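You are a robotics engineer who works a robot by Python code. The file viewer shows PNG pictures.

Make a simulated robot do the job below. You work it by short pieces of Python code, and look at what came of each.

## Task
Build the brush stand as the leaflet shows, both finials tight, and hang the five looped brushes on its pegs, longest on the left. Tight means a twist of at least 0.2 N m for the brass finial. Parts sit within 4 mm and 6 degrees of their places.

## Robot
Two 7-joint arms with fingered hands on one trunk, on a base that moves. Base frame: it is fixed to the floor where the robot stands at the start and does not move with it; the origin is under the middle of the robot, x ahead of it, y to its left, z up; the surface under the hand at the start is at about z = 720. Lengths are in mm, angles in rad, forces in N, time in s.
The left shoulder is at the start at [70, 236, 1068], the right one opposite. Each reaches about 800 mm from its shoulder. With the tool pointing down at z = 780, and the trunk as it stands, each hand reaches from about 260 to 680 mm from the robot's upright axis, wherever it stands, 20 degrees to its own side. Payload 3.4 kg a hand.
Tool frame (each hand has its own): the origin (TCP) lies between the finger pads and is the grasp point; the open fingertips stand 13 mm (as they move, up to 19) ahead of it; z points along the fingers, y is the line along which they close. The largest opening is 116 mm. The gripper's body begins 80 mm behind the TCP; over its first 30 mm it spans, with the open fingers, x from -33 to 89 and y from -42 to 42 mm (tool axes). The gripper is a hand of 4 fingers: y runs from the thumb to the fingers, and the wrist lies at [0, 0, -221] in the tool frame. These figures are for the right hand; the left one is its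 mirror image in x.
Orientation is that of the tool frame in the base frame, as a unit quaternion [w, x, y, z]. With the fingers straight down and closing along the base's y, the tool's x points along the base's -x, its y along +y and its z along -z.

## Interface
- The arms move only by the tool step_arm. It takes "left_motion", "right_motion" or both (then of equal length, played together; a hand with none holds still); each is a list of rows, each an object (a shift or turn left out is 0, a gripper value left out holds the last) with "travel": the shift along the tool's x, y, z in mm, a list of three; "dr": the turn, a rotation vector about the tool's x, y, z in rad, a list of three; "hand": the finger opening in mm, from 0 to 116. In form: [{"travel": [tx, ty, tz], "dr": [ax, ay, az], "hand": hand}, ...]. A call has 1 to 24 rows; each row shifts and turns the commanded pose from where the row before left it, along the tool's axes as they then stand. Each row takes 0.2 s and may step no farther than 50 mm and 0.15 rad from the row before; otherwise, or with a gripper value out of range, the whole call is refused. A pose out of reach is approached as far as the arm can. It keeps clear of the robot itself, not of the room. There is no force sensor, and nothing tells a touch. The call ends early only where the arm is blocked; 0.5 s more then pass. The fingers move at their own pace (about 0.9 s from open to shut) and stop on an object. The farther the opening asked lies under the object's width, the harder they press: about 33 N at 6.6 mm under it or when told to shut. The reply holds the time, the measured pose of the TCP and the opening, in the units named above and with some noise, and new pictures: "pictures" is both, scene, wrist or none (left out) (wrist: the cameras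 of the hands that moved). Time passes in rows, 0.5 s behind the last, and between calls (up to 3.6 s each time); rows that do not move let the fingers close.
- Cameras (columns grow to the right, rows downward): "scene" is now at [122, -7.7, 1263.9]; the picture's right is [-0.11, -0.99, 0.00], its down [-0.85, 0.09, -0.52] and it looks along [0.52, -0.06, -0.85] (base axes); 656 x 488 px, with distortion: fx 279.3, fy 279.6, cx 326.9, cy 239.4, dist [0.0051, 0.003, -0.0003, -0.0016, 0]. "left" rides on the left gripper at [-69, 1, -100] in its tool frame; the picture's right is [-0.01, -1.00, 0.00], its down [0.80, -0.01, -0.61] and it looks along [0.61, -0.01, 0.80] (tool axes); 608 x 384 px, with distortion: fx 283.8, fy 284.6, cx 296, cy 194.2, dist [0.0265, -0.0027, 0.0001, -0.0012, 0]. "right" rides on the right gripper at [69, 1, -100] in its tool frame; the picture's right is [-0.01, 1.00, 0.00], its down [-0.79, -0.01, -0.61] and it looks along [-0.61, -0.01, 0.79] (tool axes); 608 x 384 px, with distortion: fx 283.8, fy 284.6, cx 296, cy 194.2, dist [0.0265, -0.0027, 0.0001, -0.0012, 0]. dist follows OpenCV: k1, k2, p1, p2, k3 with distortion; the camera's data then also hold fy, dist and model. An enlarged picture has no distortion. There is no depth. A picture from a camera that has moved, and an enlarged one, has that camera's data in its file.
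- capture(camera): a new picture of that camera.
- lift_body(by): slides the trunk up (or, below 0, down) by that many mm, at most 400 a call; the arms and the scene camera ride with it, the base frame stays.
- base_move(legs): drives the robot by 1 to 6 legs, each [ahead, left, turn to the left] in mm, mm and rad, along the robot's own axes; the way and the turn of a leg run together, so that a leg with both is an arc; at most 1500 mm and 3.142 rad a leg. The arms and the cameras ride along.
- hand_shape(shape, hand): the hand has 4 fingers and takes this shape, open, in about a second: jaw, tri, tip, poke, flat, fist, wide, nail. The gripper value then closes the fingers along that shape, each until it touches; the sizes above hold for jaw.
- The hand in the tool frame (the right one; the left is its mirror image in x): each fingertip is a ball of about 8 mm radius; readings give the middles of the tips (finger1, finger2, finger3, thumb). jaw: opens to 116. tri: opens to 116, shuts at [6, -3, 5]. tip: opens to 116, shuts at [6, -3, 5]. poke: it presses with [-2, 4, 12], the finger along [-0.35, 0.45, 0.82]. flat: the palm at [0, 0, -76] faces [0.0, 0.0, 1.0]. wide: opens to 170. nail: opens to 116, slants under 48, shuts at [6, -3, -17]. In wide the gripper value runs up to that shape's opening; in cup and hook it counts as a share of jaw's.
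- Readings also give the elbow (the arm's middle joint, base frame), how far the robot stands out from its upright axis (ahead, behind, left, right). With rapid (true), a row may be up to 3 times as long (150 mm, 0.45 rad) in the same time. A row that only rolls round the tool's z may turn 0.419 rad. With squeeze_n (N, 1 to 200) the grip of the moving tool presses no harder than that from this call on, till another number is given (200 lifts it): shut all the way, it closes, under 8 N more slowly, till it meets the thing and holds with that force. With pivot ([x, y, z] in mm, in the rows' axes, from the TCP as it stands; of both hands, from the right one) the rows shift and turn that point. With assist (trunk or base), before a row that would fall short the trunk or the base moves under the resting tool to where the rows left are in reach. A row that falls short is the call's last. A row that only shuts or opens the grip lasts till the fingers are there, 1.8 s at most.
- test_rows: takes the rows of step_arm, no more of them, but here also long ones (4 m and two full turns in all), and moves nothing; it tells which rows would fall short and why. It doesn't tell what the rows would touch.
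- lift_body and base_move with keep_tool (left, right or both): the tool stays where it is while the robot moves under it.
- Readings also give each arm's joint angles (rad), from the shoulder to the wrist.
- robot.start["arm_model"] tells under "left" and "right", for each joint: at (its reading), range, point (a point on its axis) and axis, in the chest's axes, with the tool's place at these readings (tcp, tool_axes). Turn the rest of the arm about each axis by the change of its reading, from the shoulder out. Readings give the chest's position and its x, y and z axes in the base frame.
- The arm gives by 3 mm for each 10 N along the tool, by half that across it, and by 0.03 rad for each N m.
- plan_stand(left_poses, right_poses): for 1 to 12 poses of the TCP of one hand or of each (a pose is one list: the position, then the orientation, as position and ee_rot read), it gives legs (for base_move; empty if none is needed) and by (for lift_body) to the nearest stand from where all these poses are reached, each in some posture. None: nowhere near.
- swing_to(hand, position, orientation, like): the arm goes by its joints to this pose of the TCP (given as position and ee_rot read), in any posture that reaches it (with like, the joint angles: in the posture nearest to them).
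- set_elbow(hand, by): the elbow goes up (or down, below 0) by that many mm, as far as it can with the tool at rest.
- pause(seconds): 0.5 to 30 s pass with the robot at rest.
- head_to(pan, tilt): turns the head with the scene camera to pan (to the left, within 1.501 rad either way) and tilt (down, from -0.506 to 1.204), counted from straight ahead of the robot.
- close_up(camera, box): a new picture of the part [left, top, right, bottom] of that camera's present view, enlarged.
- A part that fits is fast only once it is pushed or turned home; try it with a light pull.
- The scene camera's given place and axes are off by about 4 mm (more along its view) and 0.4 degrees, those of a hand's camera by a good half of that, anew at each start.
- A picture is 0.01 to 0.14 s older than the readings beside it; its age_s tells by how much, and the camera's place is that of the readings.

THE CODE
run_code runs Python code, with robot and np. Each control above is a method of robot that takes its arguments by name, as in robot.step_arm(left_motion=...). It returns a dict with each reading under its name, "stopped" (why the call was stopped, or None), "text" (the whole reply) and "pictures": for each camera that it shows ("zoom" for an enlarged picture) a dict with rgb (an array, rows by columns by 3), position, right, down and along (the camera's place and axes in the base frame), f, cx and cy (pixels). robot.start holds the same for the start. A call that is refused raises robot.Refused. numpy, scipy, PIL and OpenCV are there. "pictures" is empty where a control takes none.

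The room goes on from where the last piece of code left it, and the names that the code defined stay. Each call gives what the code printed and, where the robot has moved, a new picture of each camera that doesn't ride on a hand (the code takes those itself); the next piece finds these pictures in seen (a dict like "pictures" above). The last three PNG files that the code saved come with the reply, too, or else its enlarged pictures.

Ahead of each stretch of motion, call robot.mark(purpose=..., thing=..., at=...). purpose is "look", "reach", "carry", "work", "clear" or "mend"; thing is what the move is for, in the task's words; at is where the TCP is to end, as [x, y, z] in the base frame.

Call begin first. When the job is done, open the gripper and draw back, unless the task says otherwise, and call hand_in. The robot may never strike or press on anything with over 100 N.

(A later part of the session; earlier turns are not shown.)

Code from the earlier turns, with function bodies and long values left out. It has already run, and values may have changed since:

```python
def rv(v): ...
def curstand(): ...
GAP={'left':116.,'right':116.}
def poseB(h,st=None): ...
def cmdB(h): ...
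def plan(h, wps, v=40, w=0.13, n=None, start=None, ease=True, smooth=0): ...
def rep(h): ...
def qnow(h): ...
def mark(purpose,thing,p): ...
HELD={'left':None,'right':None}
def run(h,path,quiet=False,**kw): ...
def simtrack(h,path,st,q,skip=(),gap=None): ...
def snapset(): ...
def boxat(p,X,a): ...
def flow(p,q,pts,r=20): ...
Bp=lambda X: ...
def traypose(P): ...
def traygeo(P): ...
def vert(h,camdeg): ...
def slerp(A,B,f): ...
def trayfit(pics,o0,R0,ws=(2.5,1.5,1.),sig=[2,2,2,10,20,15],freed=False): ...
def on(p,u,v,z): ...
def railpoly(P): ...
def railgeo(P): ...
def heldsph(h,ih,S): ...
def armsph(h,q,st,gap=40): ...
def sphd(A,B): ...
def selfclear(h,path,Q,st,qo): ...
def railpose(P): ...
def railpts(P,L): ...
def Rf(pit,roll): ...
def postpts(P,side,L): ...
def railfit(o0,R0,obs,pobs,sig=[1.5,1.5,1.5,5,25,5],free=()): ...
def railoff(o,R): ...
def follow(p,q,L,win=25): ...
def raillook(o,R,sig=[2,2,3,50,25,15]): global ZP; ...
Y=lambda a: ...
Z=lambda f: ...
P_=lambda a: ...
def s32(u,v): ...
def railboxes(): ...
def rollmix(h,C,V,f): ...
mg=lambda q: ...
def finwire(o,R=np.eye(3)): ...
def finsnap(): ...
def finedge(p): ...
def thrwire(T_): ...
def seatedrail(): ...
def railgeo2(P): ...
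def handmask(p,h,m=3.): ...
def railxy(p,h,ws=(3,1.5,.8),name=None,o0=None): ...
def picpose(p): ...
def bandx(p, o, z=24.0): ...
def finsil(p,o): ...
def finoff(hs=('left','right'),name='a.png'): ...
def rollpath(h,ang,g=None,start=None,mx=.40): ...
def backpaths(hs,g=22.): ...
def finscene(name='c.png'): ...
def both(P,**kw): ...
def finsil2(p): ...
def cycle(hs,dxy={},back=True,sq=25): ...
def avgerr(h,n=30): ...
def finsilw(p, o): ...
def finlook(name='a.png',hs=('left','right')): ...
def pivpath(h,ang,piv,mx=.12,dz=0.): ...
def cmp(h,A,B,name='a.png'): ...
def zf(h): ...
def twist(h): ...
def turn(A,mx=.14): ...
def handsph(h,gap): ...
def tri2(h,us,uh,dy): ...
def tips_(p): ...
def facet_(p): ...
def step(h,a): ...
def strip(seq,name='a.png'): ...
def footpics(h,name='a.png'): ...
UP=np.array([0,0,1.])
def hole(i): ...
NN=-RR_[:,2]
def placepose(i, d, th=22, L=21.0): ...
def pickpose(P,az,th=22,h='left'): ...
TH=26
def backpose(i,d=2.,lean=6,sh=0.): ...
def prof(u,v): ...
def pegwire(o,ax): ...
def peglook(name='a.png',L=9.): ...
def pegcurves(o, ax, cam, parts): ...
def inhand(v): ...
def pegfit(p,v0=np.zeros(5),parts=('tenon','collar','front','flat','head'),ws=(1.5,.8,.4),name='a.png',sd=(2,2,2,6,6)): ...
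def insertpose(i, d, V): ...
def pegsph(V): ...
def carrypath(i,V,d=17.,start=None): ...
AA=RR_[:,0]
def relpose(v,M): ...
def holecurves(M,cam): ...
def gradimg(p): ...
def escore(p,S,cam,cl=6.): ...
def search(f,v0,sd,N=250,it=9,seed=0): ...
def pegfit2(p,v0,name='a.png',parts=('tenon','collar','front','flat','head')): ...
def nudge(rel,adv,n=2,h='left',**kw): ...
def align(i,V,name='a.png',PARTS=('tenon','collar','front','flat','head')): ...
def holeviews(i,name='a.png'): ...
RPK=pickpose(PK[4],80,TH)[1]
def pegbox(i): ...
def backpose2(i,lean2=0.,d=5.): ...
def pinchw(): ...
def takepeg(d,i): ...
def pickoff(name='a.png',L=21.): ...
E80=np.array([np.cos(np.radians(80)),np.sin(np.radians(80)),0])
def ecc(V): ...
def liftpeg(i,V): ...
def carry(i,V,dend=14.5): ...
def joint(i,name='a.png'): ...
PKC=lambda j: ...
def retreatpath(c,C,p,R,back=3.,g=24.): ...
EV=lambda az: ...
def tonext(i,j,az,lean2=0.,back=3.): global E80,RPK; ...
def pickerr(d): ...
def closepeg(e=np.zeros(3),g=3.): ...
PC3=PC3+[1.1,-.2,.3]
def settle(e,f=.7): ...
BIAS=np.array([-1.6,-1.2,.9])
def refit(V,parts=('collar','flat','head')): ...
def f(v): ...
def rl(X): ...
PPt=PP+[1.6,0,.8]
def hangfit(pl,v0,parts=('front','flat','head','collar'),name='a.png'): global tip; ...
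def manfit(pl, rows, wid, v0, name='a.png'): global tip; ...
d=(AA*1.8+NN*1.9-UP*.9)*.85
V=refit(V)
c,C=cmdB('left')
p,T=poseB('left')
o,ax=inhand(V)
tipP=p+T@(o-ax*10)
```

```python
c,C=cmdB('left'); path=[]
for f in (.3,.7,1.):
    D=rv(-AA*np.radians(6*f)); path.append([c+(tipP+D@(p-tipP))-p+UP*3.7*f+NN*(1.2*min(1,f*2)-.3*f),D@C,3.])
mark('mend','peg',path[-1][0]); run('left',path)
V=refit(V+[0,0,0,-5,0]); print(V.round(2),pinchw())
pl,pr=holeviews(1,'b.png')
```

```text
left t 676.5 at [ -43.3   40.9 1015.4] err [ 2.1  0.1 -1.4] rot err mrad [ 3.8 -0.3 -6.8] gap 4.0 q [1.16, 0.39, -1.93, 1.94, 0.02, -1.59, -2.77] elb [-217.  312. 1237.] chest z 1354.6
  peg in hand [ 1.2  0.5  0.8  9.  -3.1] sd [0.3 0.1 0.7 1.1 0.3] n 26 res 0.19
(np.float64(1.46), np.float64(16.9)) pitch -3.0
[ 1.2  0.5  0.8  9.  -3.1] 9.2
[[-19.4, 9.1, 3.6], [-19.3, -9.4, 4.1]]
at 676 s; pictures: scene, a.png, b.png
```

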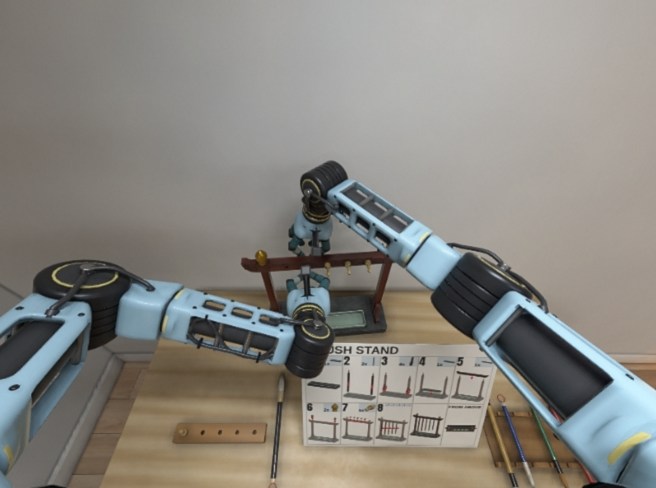

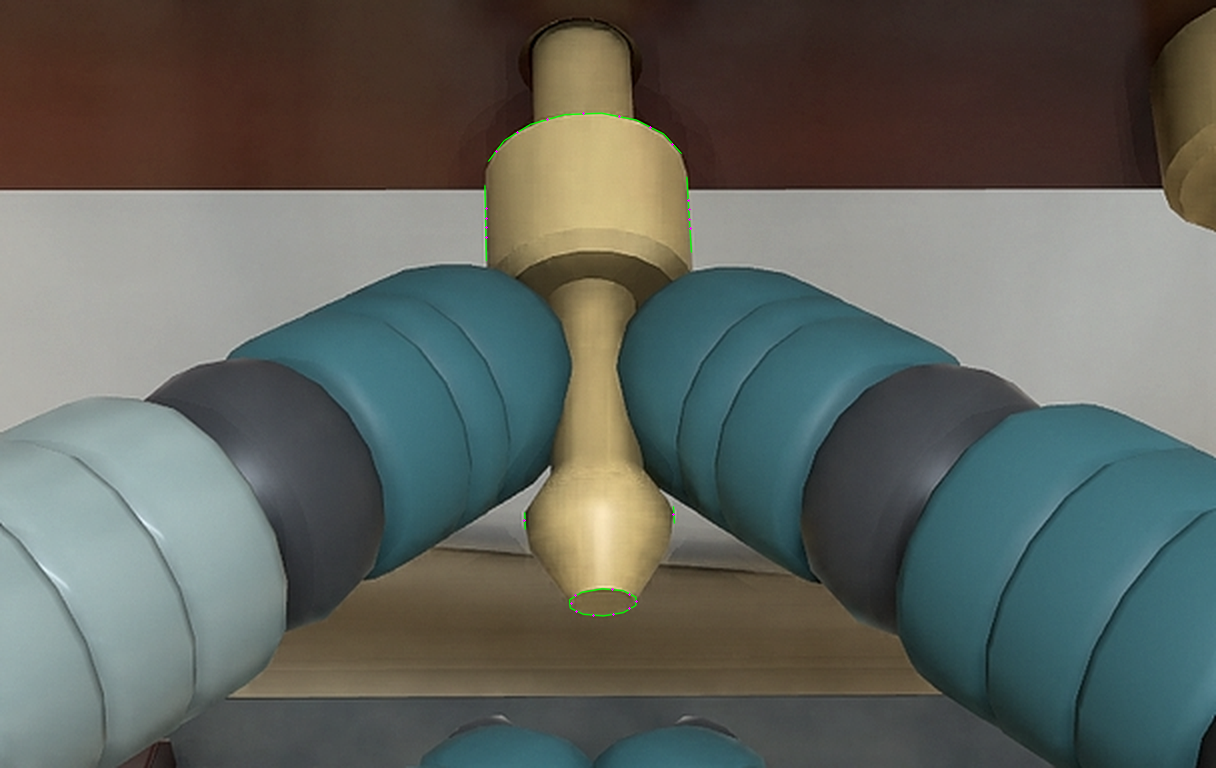

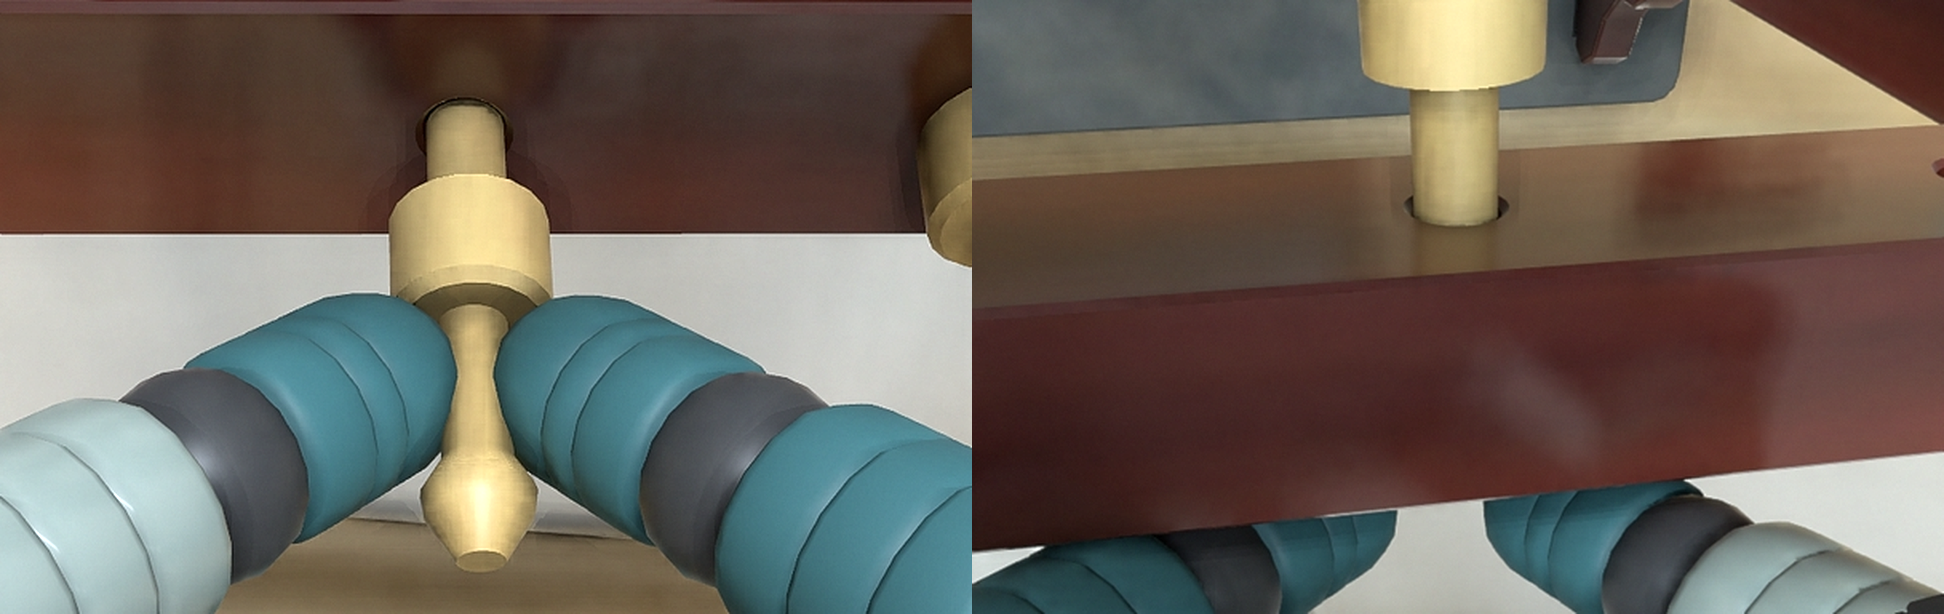

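```python
c,C=cmdB('left'); d=UP*1.5-AA*.8
mark('work','peg',c+d+NN*18)
run('left',[[c+d*.8+NN*1.5,C,3.],[c+d+NN*4,C,3.],[c+d+NN*7,C,3.]])
V=refit(V+[0,0,0,-2,2]); print(V.round(2),pinchw()); rep('right')
pl,pr=holeviews(1,'b.png')
```

```text
left t 677.6 at [ -37.3   43.1 1017.4] err [ 1.3  0.8 -0.9] rot err mrad [ 4.6 -0.3 -4.1] gap 4.6 q [1.16, 0.39, -1.92, 1.94, 0.03, -1.58, -2.78] elb [-214.  315. 1239.] chest z 1354.6
  peg in hand [2.  0.5 1.1 4.2 0.4] sd [0.3 0.1 0.8 1.  0.2] n 24 res 0.2
(np.float64(2.33), np.float64(16.9)) pitch 1.8
[2.  0.5 1.1 4.2 0.4] 9.3
right t 677.6 at [  46.2   47.1 1032.8] err [ 3.5 -1.3 -2.9] rot err mrad [-1.6 -0.3  0.8] gap 7.7 q [1.08, -0.04, -1.03, 0.95, -2.23, 1.46, 2.29] elb [-206. -203. 1239.] chest z 1354.6
[[-19.4, 9.1, 3.6], [-18.6, -9.6, 3.4]]
at 678 s; pictures: scene, a.png, b.png
```

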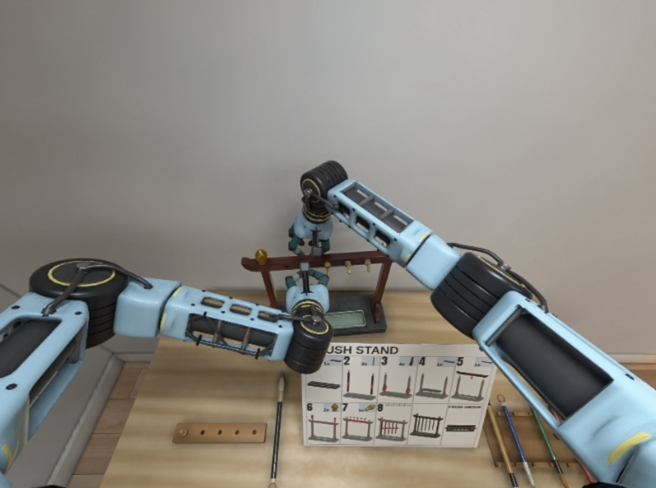

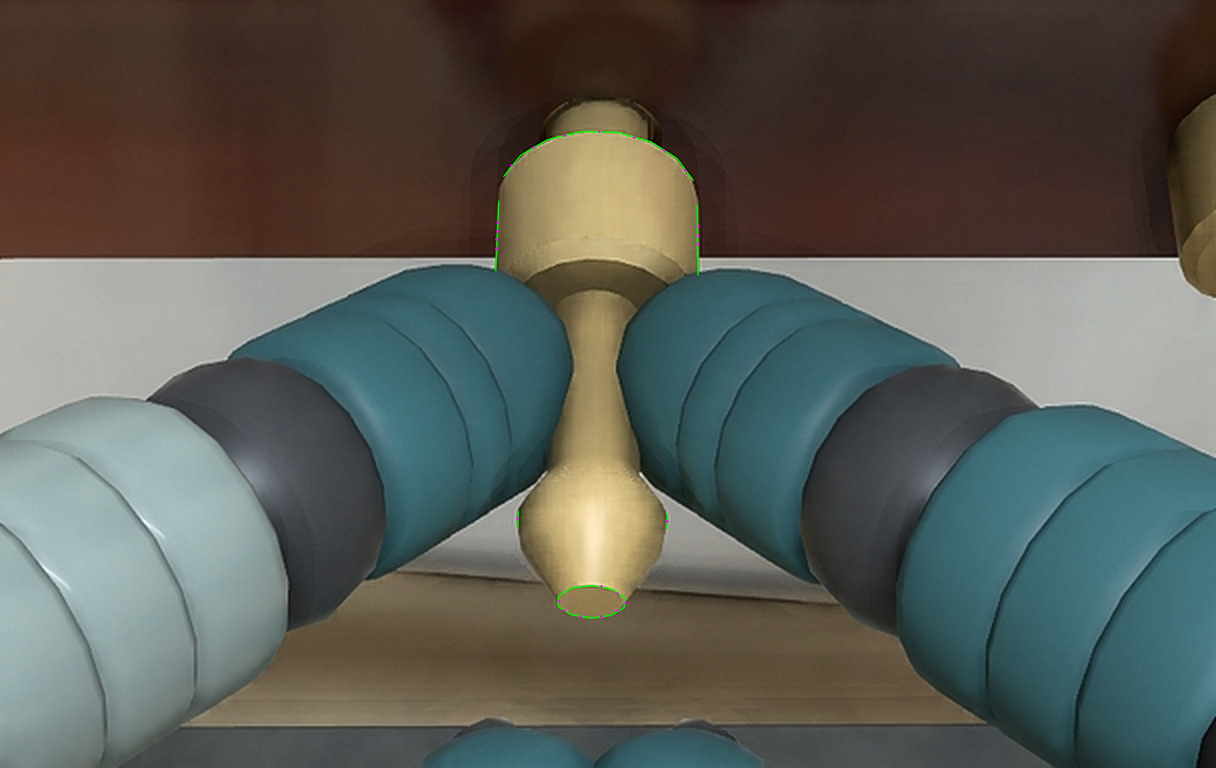

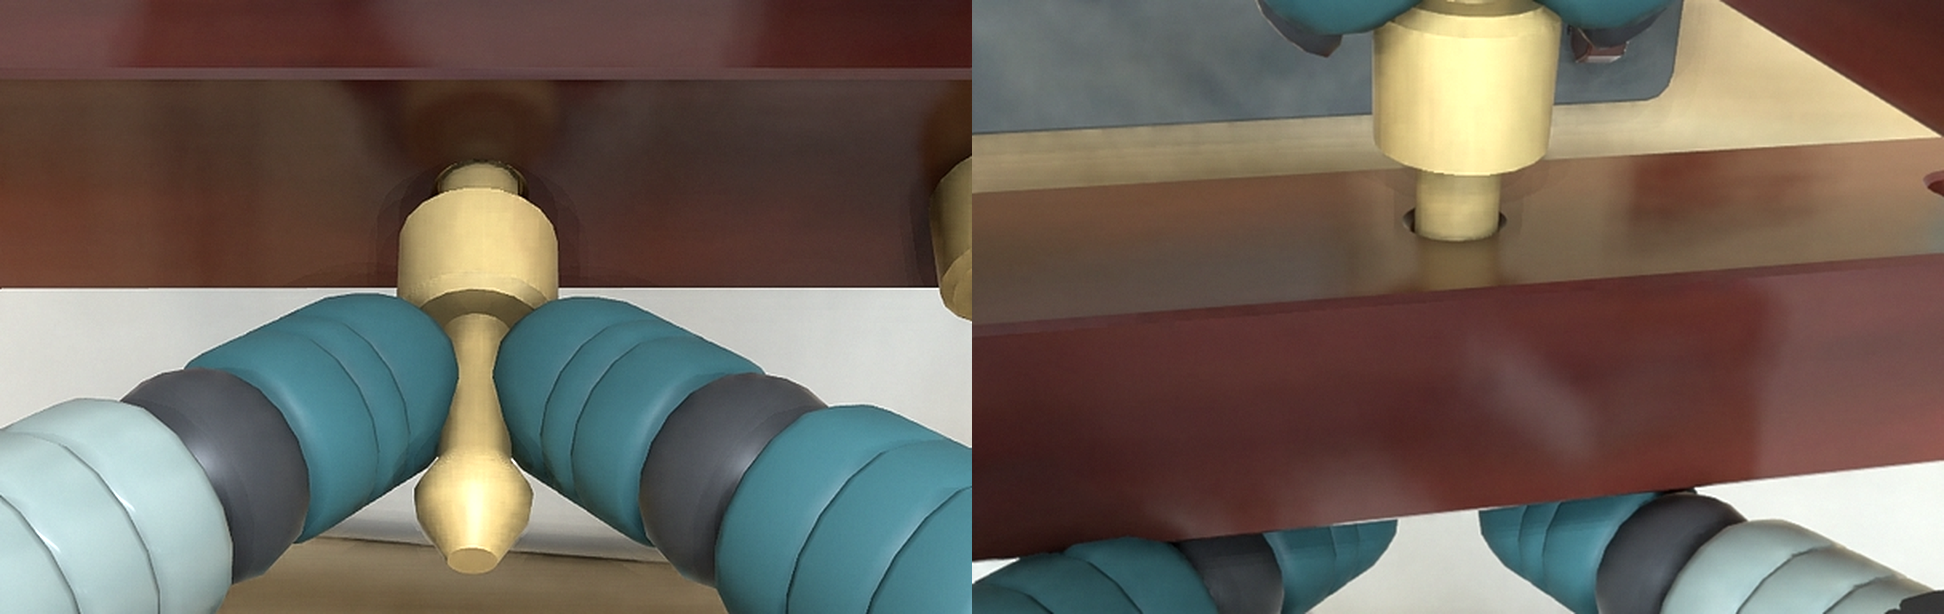

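```python
c,C=cmdB('left'); P0=c+C@PPt; path=[]
for f,a in ((.4,3),(.8,6.5),(1.,10),(1.,12)):
    R=rv(AA*np.radians(5*f))@C; path.append([P0-R@PPt+NN*a-UP*.3*f+AA*.4*f,R,3.])
run('left',path)
V=refit(V+[0,0,0,-4,0]); print(V.round(2),pinchw()); rep('right')
pl,pr=holeviews(1,'b.png')
```

```text
left t 678.7 at [ -28.1   41.8 1016.3] err [-2.6 -1.3 -0.5] rot err mrad [ 5.6  5.7 -6.8] gap 4.5 q [1.15, 0.37, -1.96, 1.88, -0.06, -1.58, -2.74] elb [-217.  310. 1234.] chest z 1354.6
  peg in hand [ 2.8  0.6  0.3  1.1 -0.8] sd [0.4 0.1 0.8 0.9 0.2] n 23 res 0.2
(np.float64(2.58), np.float64(16.0)) pitch 0.3
[ 2.8  0.6  0.3  1.1 -0.8] 9.3
right t 678.7 at [  46.8   47.4 1033. ] err [ 4.1 -1.  -2.7] rot err mrad [-1.7 -0.5  2.8] gap 7.4 q [1.08, -0.04, -1.03, 0.94, -2.23, 1.45, 2.29] elb [-205. -203. 1237.] chest z 1354.6
[[-19.4, 9.1, 3.6], [-18.6, -9.6, 3.4]]
at 679 s; pictures: scene, a.png, b.png
```

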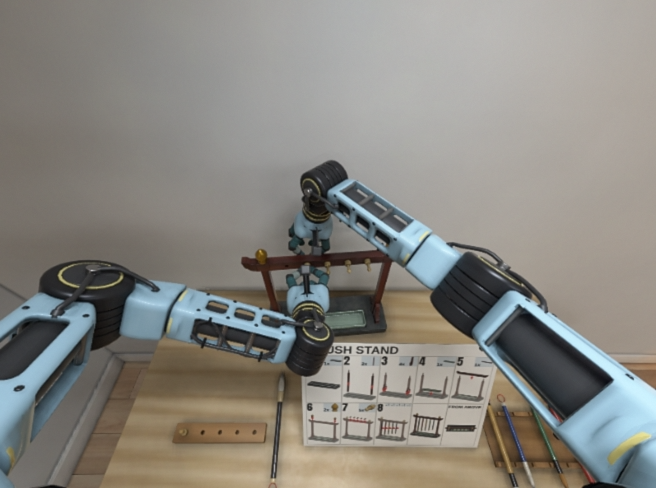

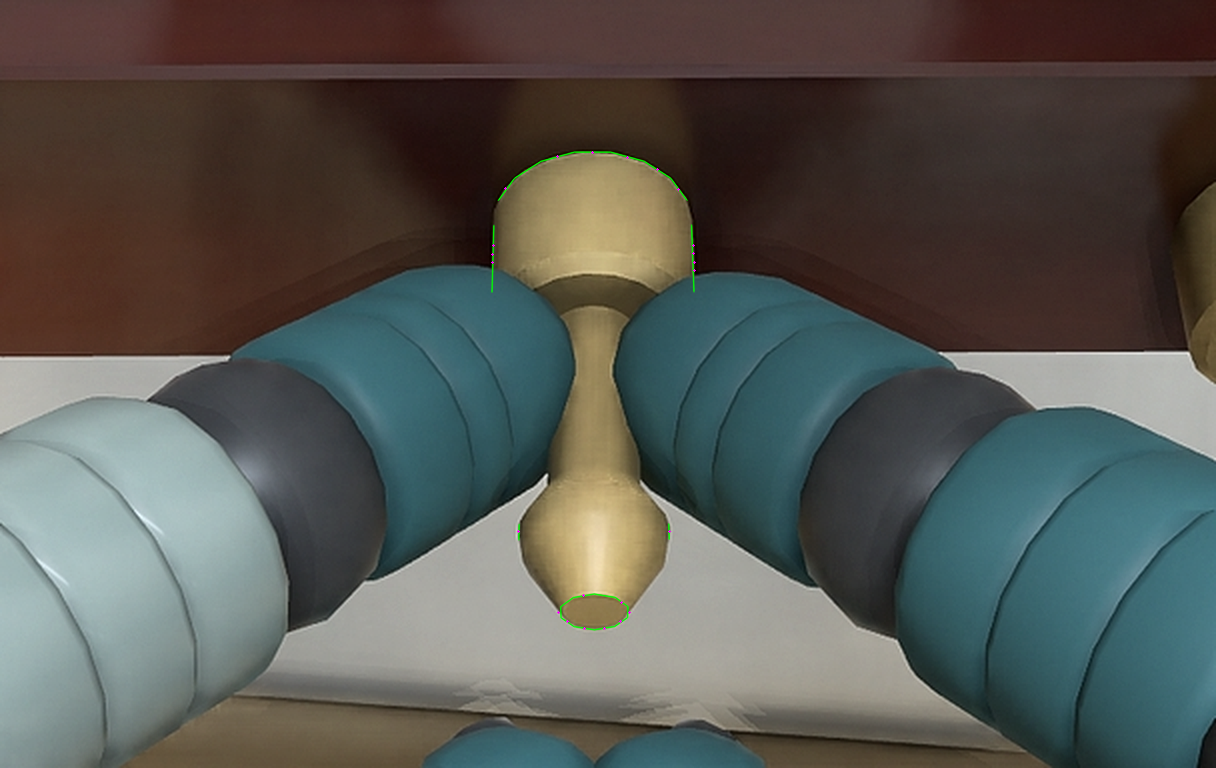

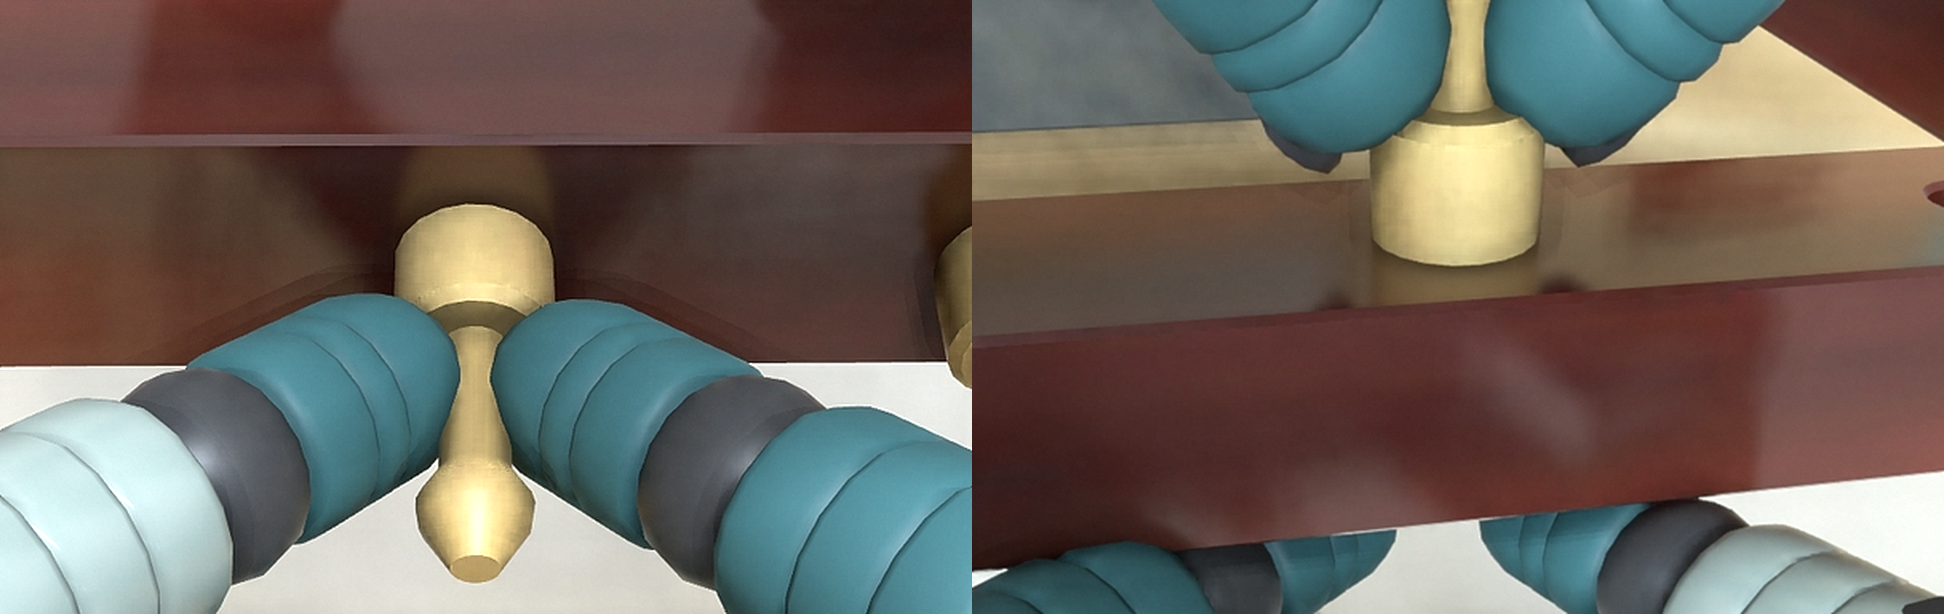

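```python
c,C=cmdB('left'); run('left',[[c+NN*3.5,C,3.],[c+NN*6.5,C,3.]]); rep('right')
pl,pr=holeviews(1,'b.png')
```

```text
left t 679.7 at [ -25.9   43.6 1015.3] err [-6.8 -0.2 -1.5] rot err mrad [ 3.9  3.  -7.8] gap 5.1 q [1.16, 0.37, -1.96, 1.87, -0.06, -1.57, -2.75] elb [-216.  304. 1240.] chest z 1353.2
right t 679.7 at [  46.2   47.8 1034.2] err [ 3.5 -0.6 -1.5] rot err mrad [ 0.  -2.9  6.6] gap 9.6 q [1.08, -0.05, -1.03, 0.93, -2.23, 1.45, 2.28] elb [-204. -201. 1237.] chest z 1353.2
[[-18.8, 8.3, 3.4], [-18.6, -9.6, 3.4]]
at 680 s; pictures: scene, b.png
```

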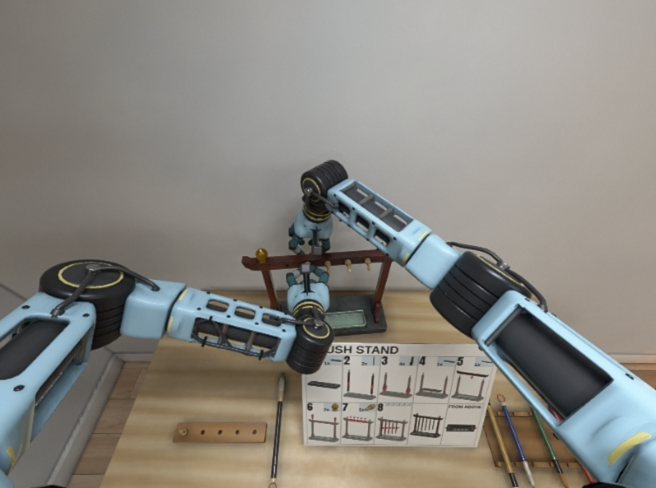

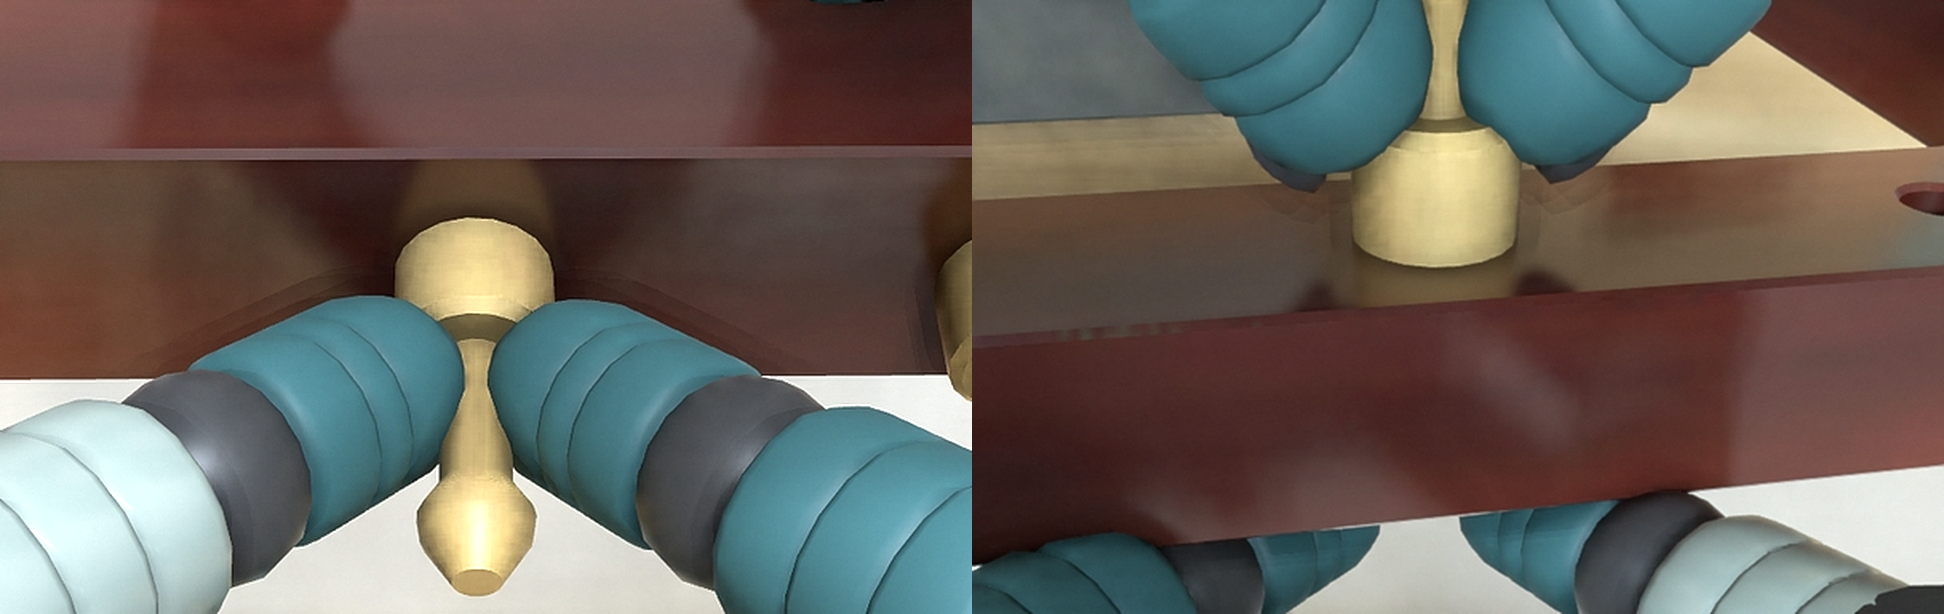

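```python
c,C=cmdB('left'); run('left',[[c-NN*k,C,3.] for k in (7,14,18)]); rep('right')
pl,pr=holeviews(1,'b.png')
```

```text
left t 680.9 at [ -34.9   41.5 1016.2] err [ 2.1 -0.6 -0.6] rot err mrad [ 5.6  4.7 -6.6] gap 4.7 q [1.15, 0.37, -1.96, 1.9, -0.07, -1.61, -2.74] elb [-218.  307. 1236.] chest z 1354.2
right t 680.9 at [  44.5   46.7 1032.4] err [ 1.8 -1.7 -3.3] rot err mrad [-1.6 -2.3  0.6] gap 6.7 q [1.08, -0.04, -1.03, 0.95, -2.23, 1.46, 2.3] elb [-206. -202. 1237.] chest z 1354.2
[[-18.9, 7.8, 4.0], [-18.6, -9.0, 3.8]]
at 681 s; pictures: scene, b.png
```

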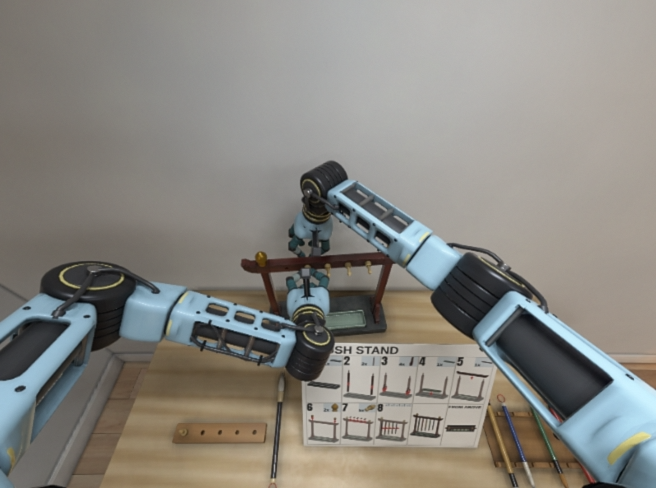

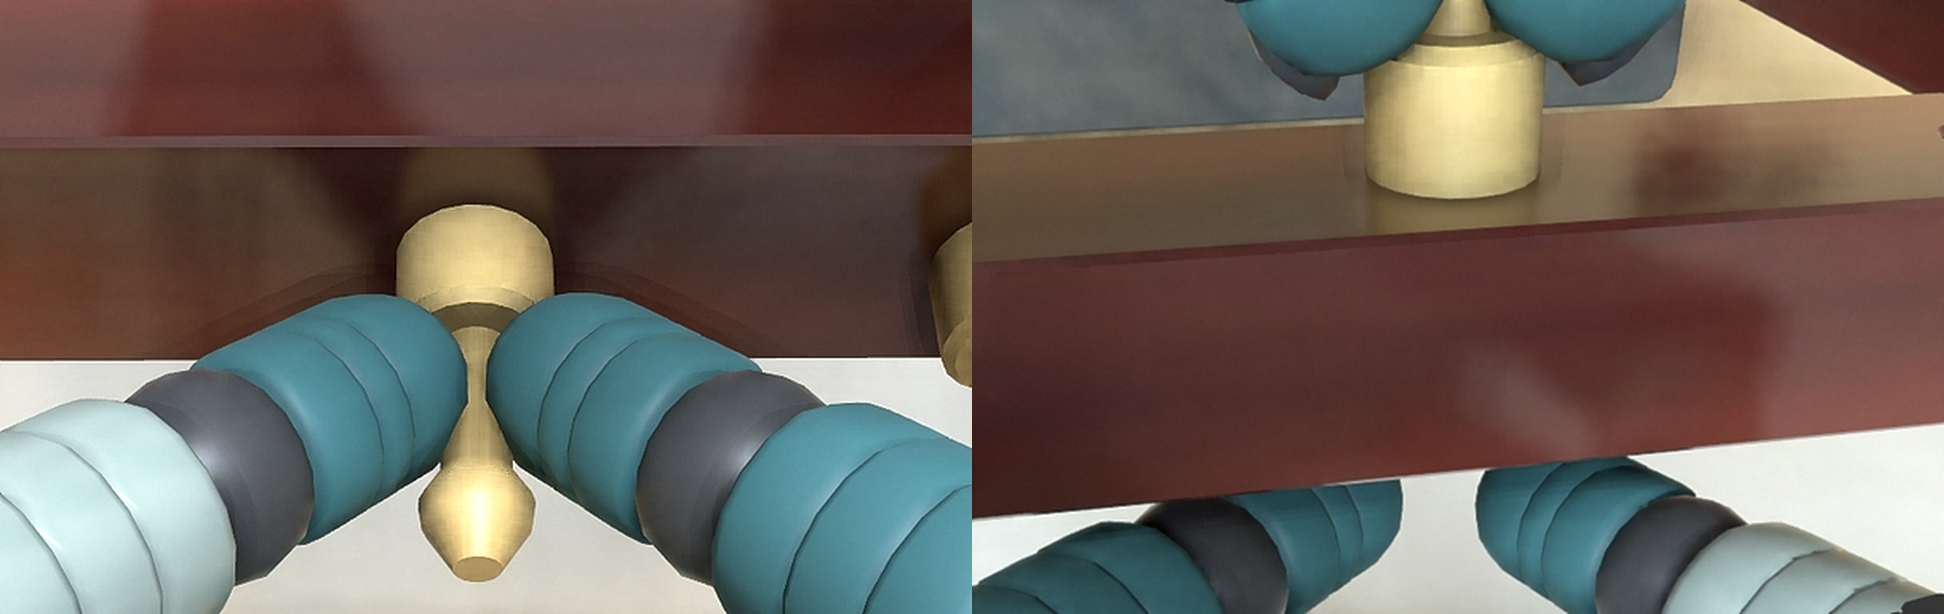

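```python
pegbox(1); HELD['left']=None
c,C=cmdB('left')
for az in (110,120,130,140):
    E=EV(az); p,R=pickpose(PC3+[0,42.05*3,0]+2.2*E,az,TH); PL=retreatpath(c,C,p,R,2.,22.)
    ok,mj,w,Q=simtrack('left',PL,curstand(),qnow('left'),skip=('peg1','table')); print(az,len(PL),ok,mj,w,Q[-1].round(2))
c,C=cmdB('right')
for l2 in (8,11,13,15,18):
    pb,Rb2=backpose2(0,l2); PR=plan('right',[((c+pb)/2+NN*3,slerp(C,Rb2,.5),8.),(pb,Rb2,8.)],v=18,smooth=1,start=(c,C))
    ok,mj,w,Q=simtrack('right',PR,curstand(),qnow('right')); print(l2,pb.round(1),len(PR),ok,mj,w,Q[-1].round(2))
```

```text
110 25 False 0.0 {'leaf': (25, 'hand', 2), 'rail2': (24, 'hand', 0), 'rail3': (0, 'hand', 0), 'rail4': (15, 'hand', 0), 'peg2': (7, 'hand', 0)} [-0.4  1.1 -0.6  1.6  1.6 -0.5 -3. ]
120 25 True 0.04 {'leaf': (25, 'hand', 2), 'rail2': (24, 'hand', 0), 'rail3': (0, 'hand', 0), 'rail4': (15, 'hand', 0), 'peg2': (7, 'hand', 0)} [ 0.6  1.3 -1.9  1.6  0.8  0.1 -1.7]
130 26 True 0.04 {'leaf': (25, 'hand', 2), 'rail2': (24, 'hand', 0), 'rail3': (0, 'hand', 0), 'rail4': (15, 'hand', 0), 'peg2': (7, 'hand', 0)} [ 0.1  1.3 -1.4  1.6 -0.4 -0.  -0.5]
140 27 True 0.05 {'leaf': (25, 'hand', 2), 'rail2': (24, 'hand', 0), 'rail3': (0, 'hand', 0), 'rail4': (15, 'hand', 0), 'peg2': (7, 'hand', 0)} [ 0.2  1.3 -1.6  1.7 -0.8 -0.2  0.1]
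8 [  38.5   91.7 1035.8] 4 True 0.17 {'wall': (22, 'hand', 0), 'postL': (25, 'hand', 3), 'rail2': (24, 'hand', 0), 'rail3': (-3, 'hand', 3), 'rail4': (3, 'hand', 3), 'finL': (12, 'hand', 3), 'peg2': (34, 'hand', 0), 'peg1': (24, 'hand', 0)} [ 1.1 -0.2 -1.1  0.7 -2.3  1.4  2.3]
11 [  38.6   91.3 1035.7] 4 True 0.21 {'wall': (22, 'hand', 0), 'postL': (27, 'hand', 3), 'rail2': (23, 'hand', 0), 'rail3': (-3, 'hand', 3), 'rail4': (3, 'hand', 3), 'finL': (15, 'hand', 3), 'peg2': (33, 'hand', 0), 'peg1': (23, 'hand', 2)} [ 1.1 -0.2 -1.1  0.8 -2.2  1.4  2.3]
13 [  38.6   91.1 1035.7] 4 True 0.23 {'wall': (22, 'hand', 0), 'postL': (28, 'hand', 3), 'rail2': (23, 'hand', 0), 'rail3': (-4, 'hand', 3), 'rail4': (3, 'hand', 3), 'finL': (17, 'hand', 3), 'peg2': (33, 'hand', 0), 'peg1': (23, 'hand', 2)} [ 1.1 -0.2 -1.   0.8 -2.2  1.4  2.3]
15 [  38.6   90.8 1035.6] 4 True 0.26 {'wall': (22, 'hand', 0), 'postL': (29, 'hand', 3), 'rail2': (23, 'hand', 0), 'rail3': (-4, 'hand', 3), 'rail4': (3, 'hand', 3), 'finL': (18, 'hand', 3), 'peg2': (33, 'hand', 0), 'peg1': (23, 'hand', 2)} [ 1.1 -0.1 -1.   0.8 -2.2  1.4  2.3]
18 [  38.7   90.5 1035.5] 4 True 0.29 {'wall': (22, 'hand', 0), 'postL': (30, 'hand', 3), 'rail2': (22, 'hand', 0), 'rail3': (-5, 'hand', 3), 'rail4': (3, 'hand', 3), 'finL': (21, 'hand', 3), 'peg2': (32, 'hand', 0), 'peg1': (22, 'hand', 2)} [ 1.1 -0.1 -1.   0.9 -2.2  1.4  2.3]
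at 681 s; pictures: none, as the robot has not moved
```

```python
c,C=cmdB('left'); print(np.degrees(np.arctan2(E80[1],E80[0])))
np.set_printoptions(precision=2,suppress=True,linewidth=160)
for az in (140,155):
    E=EV(az); p,R=pickpose(PC3+[0,42.05*3,0]+2.2*E,az,TH); PL=retreatpath(c,C,p,R,2.,22.)
    ok,mj,w,Q=simtrack('left',PL,curstand(),qnow('left'),skip=('peg1','table')); print(az,p.round(0),len(PL),ok,mj); print(np.array(Q)[::3]); print(Q[-1])
print(BIAS)
```

```text
119.99999999999999
140 [-287.  331.  769.] 27 True 0.05
[[ 1.14  0.36 -1.96  1.89 -0.07 -1.61 -2.73]
 [ 1.14  0.45 -1.98  2.06 -0.1  -1.7  -2.69]
 [ 1.07  0.74 -1.91  2.32 -0.07 -1.75 -2.44]
 [ 0.95  0.88 -1.84  2.39 -0.02 -1.7  -2.15]
 [ 0.84  1.06 -1.78  2.45  0.03 -1.55 -1.85]
 [ 0.75  1.27 -1.76  2.46  0.07 -1.27 -1.55]
 [ 0.66  1.44 -1.77  2.35  0.06 -0.87 -1.24]
 [ 0.58  1.5  -1.8   2.14 -0.04 -0.46 -0.84]
 [ 0.29  1.35 -1.62  1.78 -0.69 -0.19  0.01]]
[ 0.22  1.28 -1.56  1.69 -0.79 -0.17  0.09]
155 [-286.  334.  769.] 28 True 0.06
[[ 1.14  0.36 -1.96  1.89 -0.07 -1.61 -2.73]
 [ 1.13  0.45 -1.98  2.05 -0.1  -1.7  -2.69]
 [ 1.06  0.71 -1.92  2.3  -0.11 -1.78 -2.42]
 [ 0.92  0.83 -1.84  2.36 -0.09 -1.77 -2.1 ]
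 [ 0.8   0.98 -1.77  2.42 -0.06 -1.67 -1.77]
 [ 0.69  1.17 -1.73  2.45 -0.03 -1.46 -1.44]
 [ 0.6   1.35 -1.73  2.38 -0.03 -1.12 -1.08]
 [ 0.51  1.46 -1.74  2.23 -0.12 -0.74 -0.67]
 [ 0.38  1.43 -1.71  1.96 -0.49 -0.39  0.04]
 [ 0.29  1.26 -1.68  1.73 -0.69 -0.36  0.25]]
[ 0.29  1.26 -1.68  1.73 -0.69 -0.36  0.25]
[-1.6 -1.2  0.9]
at 681 s; pictures: none, as the robot has not moved
```

```python
def retreatpath(c,C,p,R,back=3.,g=24.):
    c1=c+NN*back; pe=c-NN*32+[0,6,8]; y=max(c[1]+25,135); g0=GAP['left']; GAP['left']=g
    PL=[[c1,C,g],[c1,C,g],[c-NN*8,C,g]]+plan('left',[(pe,C,g),(np.r_[pe[0]-22,y,1035],slerp(C,R,.12),g),(np.r_[(p[0]+pe[0]-20)/2+10,(p[1]+y)/2+10,940],slerp(C,R,.58),g),(p+[0,3,60],R,g),(p+[0,1,22],R,g)],v=42,smooth=2,start=(c-NN*8,C),ease=False)+[[p+[0,.4,8],R,g],[p,R,g]]; GAP['left']=g0; return PL
c,C=cmdB('left'); E=EV(150); p,R=pickpose(PC3+[0,42.05*3,0]+2.2*E,150,TH); PL=retreatpath(c,C,p,R,2.,22.)
ok,mj,w,Q=simtrack('left',PL,curstand(),qnow('left'),skip=('peg1','table')); print(len(PL),ok,mj,w,np.array(Q)[:,3].max())
assert ok and mj>.08
tonext(1,0,150,13,2.)
d=pickoff('a.png',L=20); e=pickerr(d)
```

```text
28 True 0.17 {'leaf': (25, 'hand', 2), 'rail2': (24, 'hand', 0), 'rail3': (0, 'hand', 0), 'rail4': (15, 'hand', 0), 'peg2': (7, 'hand', 0)} 2.341106238419477
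28 True 0.17 {'leaf': (25, 'hand', 2), 'rail2': (24, 'hand', 0), 'rail3': (0, 'hand', 0), 'rail4': (15, 'hand', 0), 'peg2': (7, 'hand', 0)}
9 True 0.23 {'wall': (22, 'hand', 0), 'postL': (28, 'hand', 8), 'rail2': (18, 'hand', 0), 'rail3': (-4, 'hand', 8), 'rail4': (3, 'hand', 8), 'finL': (17, 'hand', 8), 'peg2': (28, 'hand', 0), 'peg1': (23, 'hand', 7)} [ 1.1  -0.17 -1.03  0.81 -2.23  1.4   2.3 ]
left t 687.8 at [-283.04  335.27  769.2 ] err [2.97 2.17 0.  ] rot err mrad [-0.47  3.2  -6.61] gap 22.5 q [0.21, 1.28, -1.57, 1.72, -0.69, -0.28, 0.14] elb [-432.  484. 1249.] chest z 1353.8
right t 687.8 at [  39.34   91.81 1032.9 ] err [ 0.75  0.74 -2.79] rot err mrad [-2.    1.86 -0.58] gap 6.7 q [1.1, -0.16, -1.03, 0.81, -2.23, 1.4, 2.3] elb [-208. -171. 1246.] chest z 1353.8
  seat - pinch [  4.51  -0.7  -20.14] [0.31 0.17 0.27] score 4.81
  move by [ 2.8  0.7 -0.1]
at 688 s; pictures: scene, a.png
```

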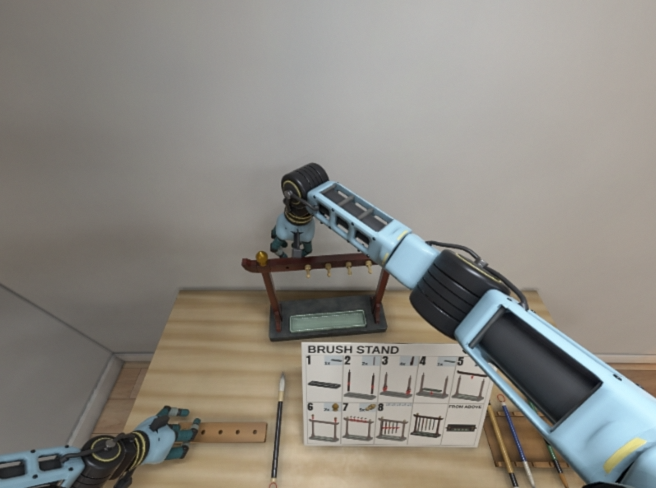

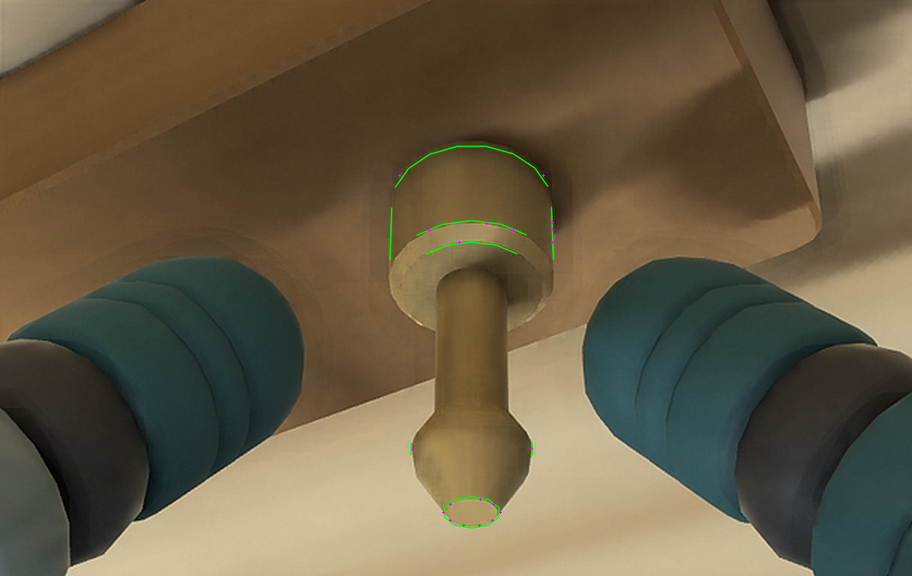

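```python
def pickerr(d): e=d+E80*1.9+[0,0,18.]; e=e-RPK[:,1]*.4; print('  move by',e.round(1)); return e
e=pickerr(d); ok,e=settle(e,.75)
```

```text
move by [ 3.1  0.6 -2.1]
  seat - pinch [  0.89  -0.41 -18.15] [0.26 0.16 0.26] score 5.05
  move by [-0.6  0.9 -0.1]
False 0.9225644363834254 -0.4896689607957495
at 689 s; pictures: scene, b.png
```

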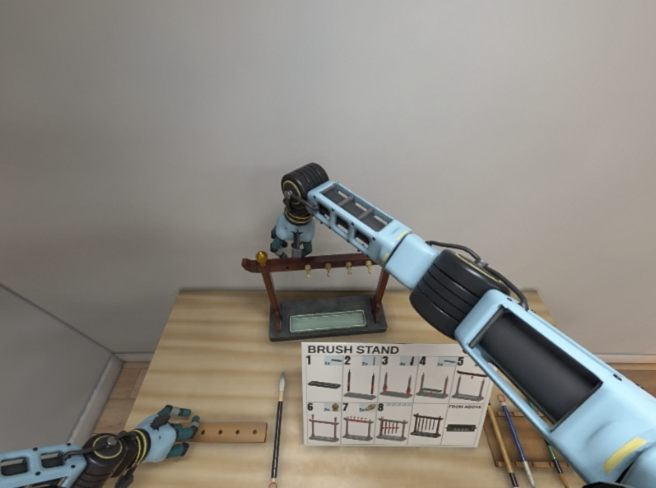

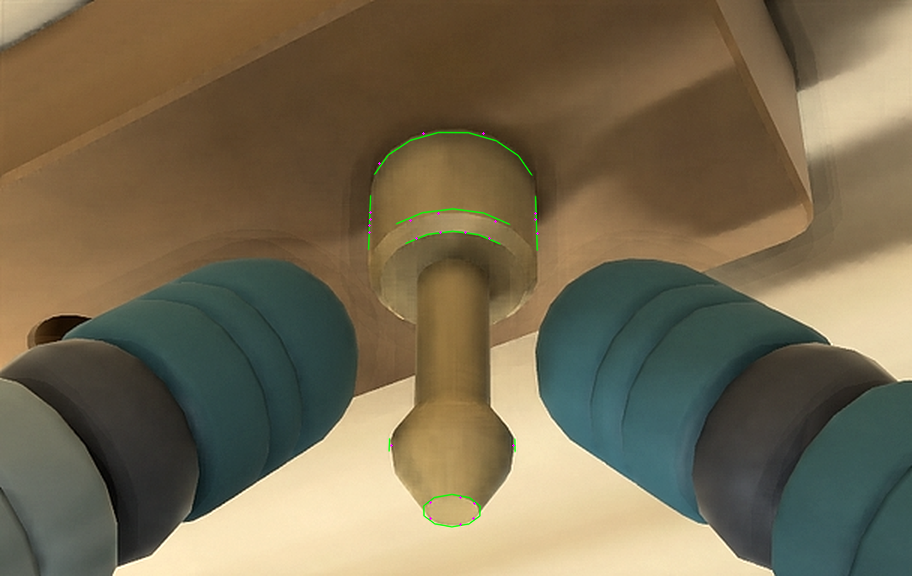

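```python
V=closepeg(e*.5)
```

```text
left t 689.7 at [-280.97  335.72  768.6 ] err [3.02 1.73 1.08] rot err mrad [-0.47  3.2  -6.61] gap 5.7 q [0.22, 1.27, -1.57, 1.72, -0.68, -0.28, 0.13] elb [-430.  486. 1249.] chest z 1353.8
[[-19.7, 10.1, 4.8], [-18.9, -9.0, 4.2]]
  coarse [2.4 0.4 4.1 2.9 1.4] 5.62
  peg in hand [1.93 0.38 3.25 2.75 0.87] sd [0.31 0.05 0.72 0.88 0.25] n 24 res 0.31
(np.float64(3.26), np.float64(18.9))
at 690 s; pictures: scene, a.png
```

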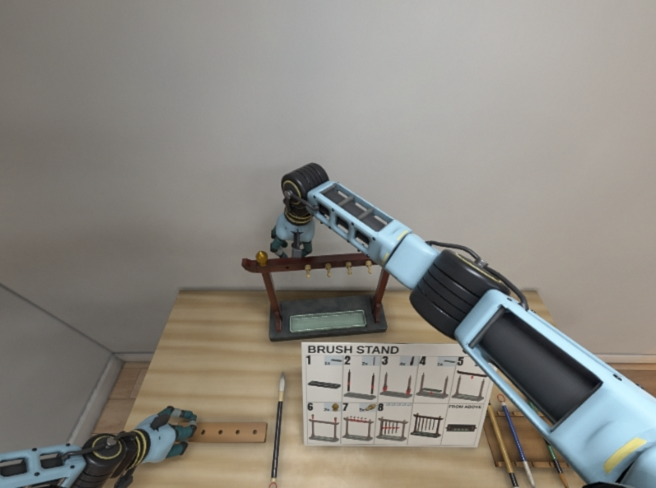

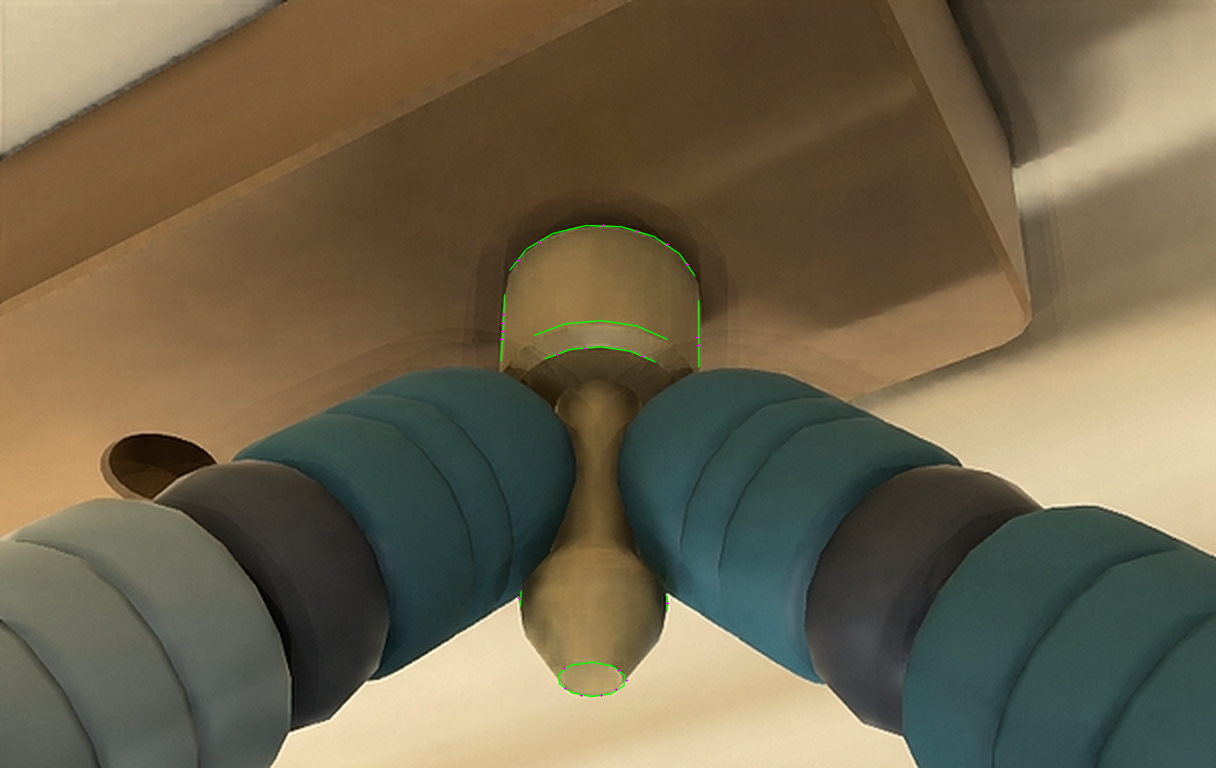

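```python
V=liftpeg(0,V)
```

```text
left t 691.2 at [-282.44  336.    810.8 ] err [1.55 2.02 1.28] rot err mrad [-0.47  3.2  -6.61] gap 5.7 q [0.29, 1.41, -1.61, 1.9, -0.53, -0.3, -0.0] elb [-437.  498. 1287.] chest z 1353.8
half width 9.6
  coarse [2.2 0.4 3.6 2.7 0.8] 5.73
  peg in hand [1.67 0.36 2.6  1.82 1.15] sd [0.24 0.05 0.53 0.45 0.19] n 31 res 0.19
(np.float64(2.69), np.float64(18.5))
at 691 s; pictures: scene, a.png
```

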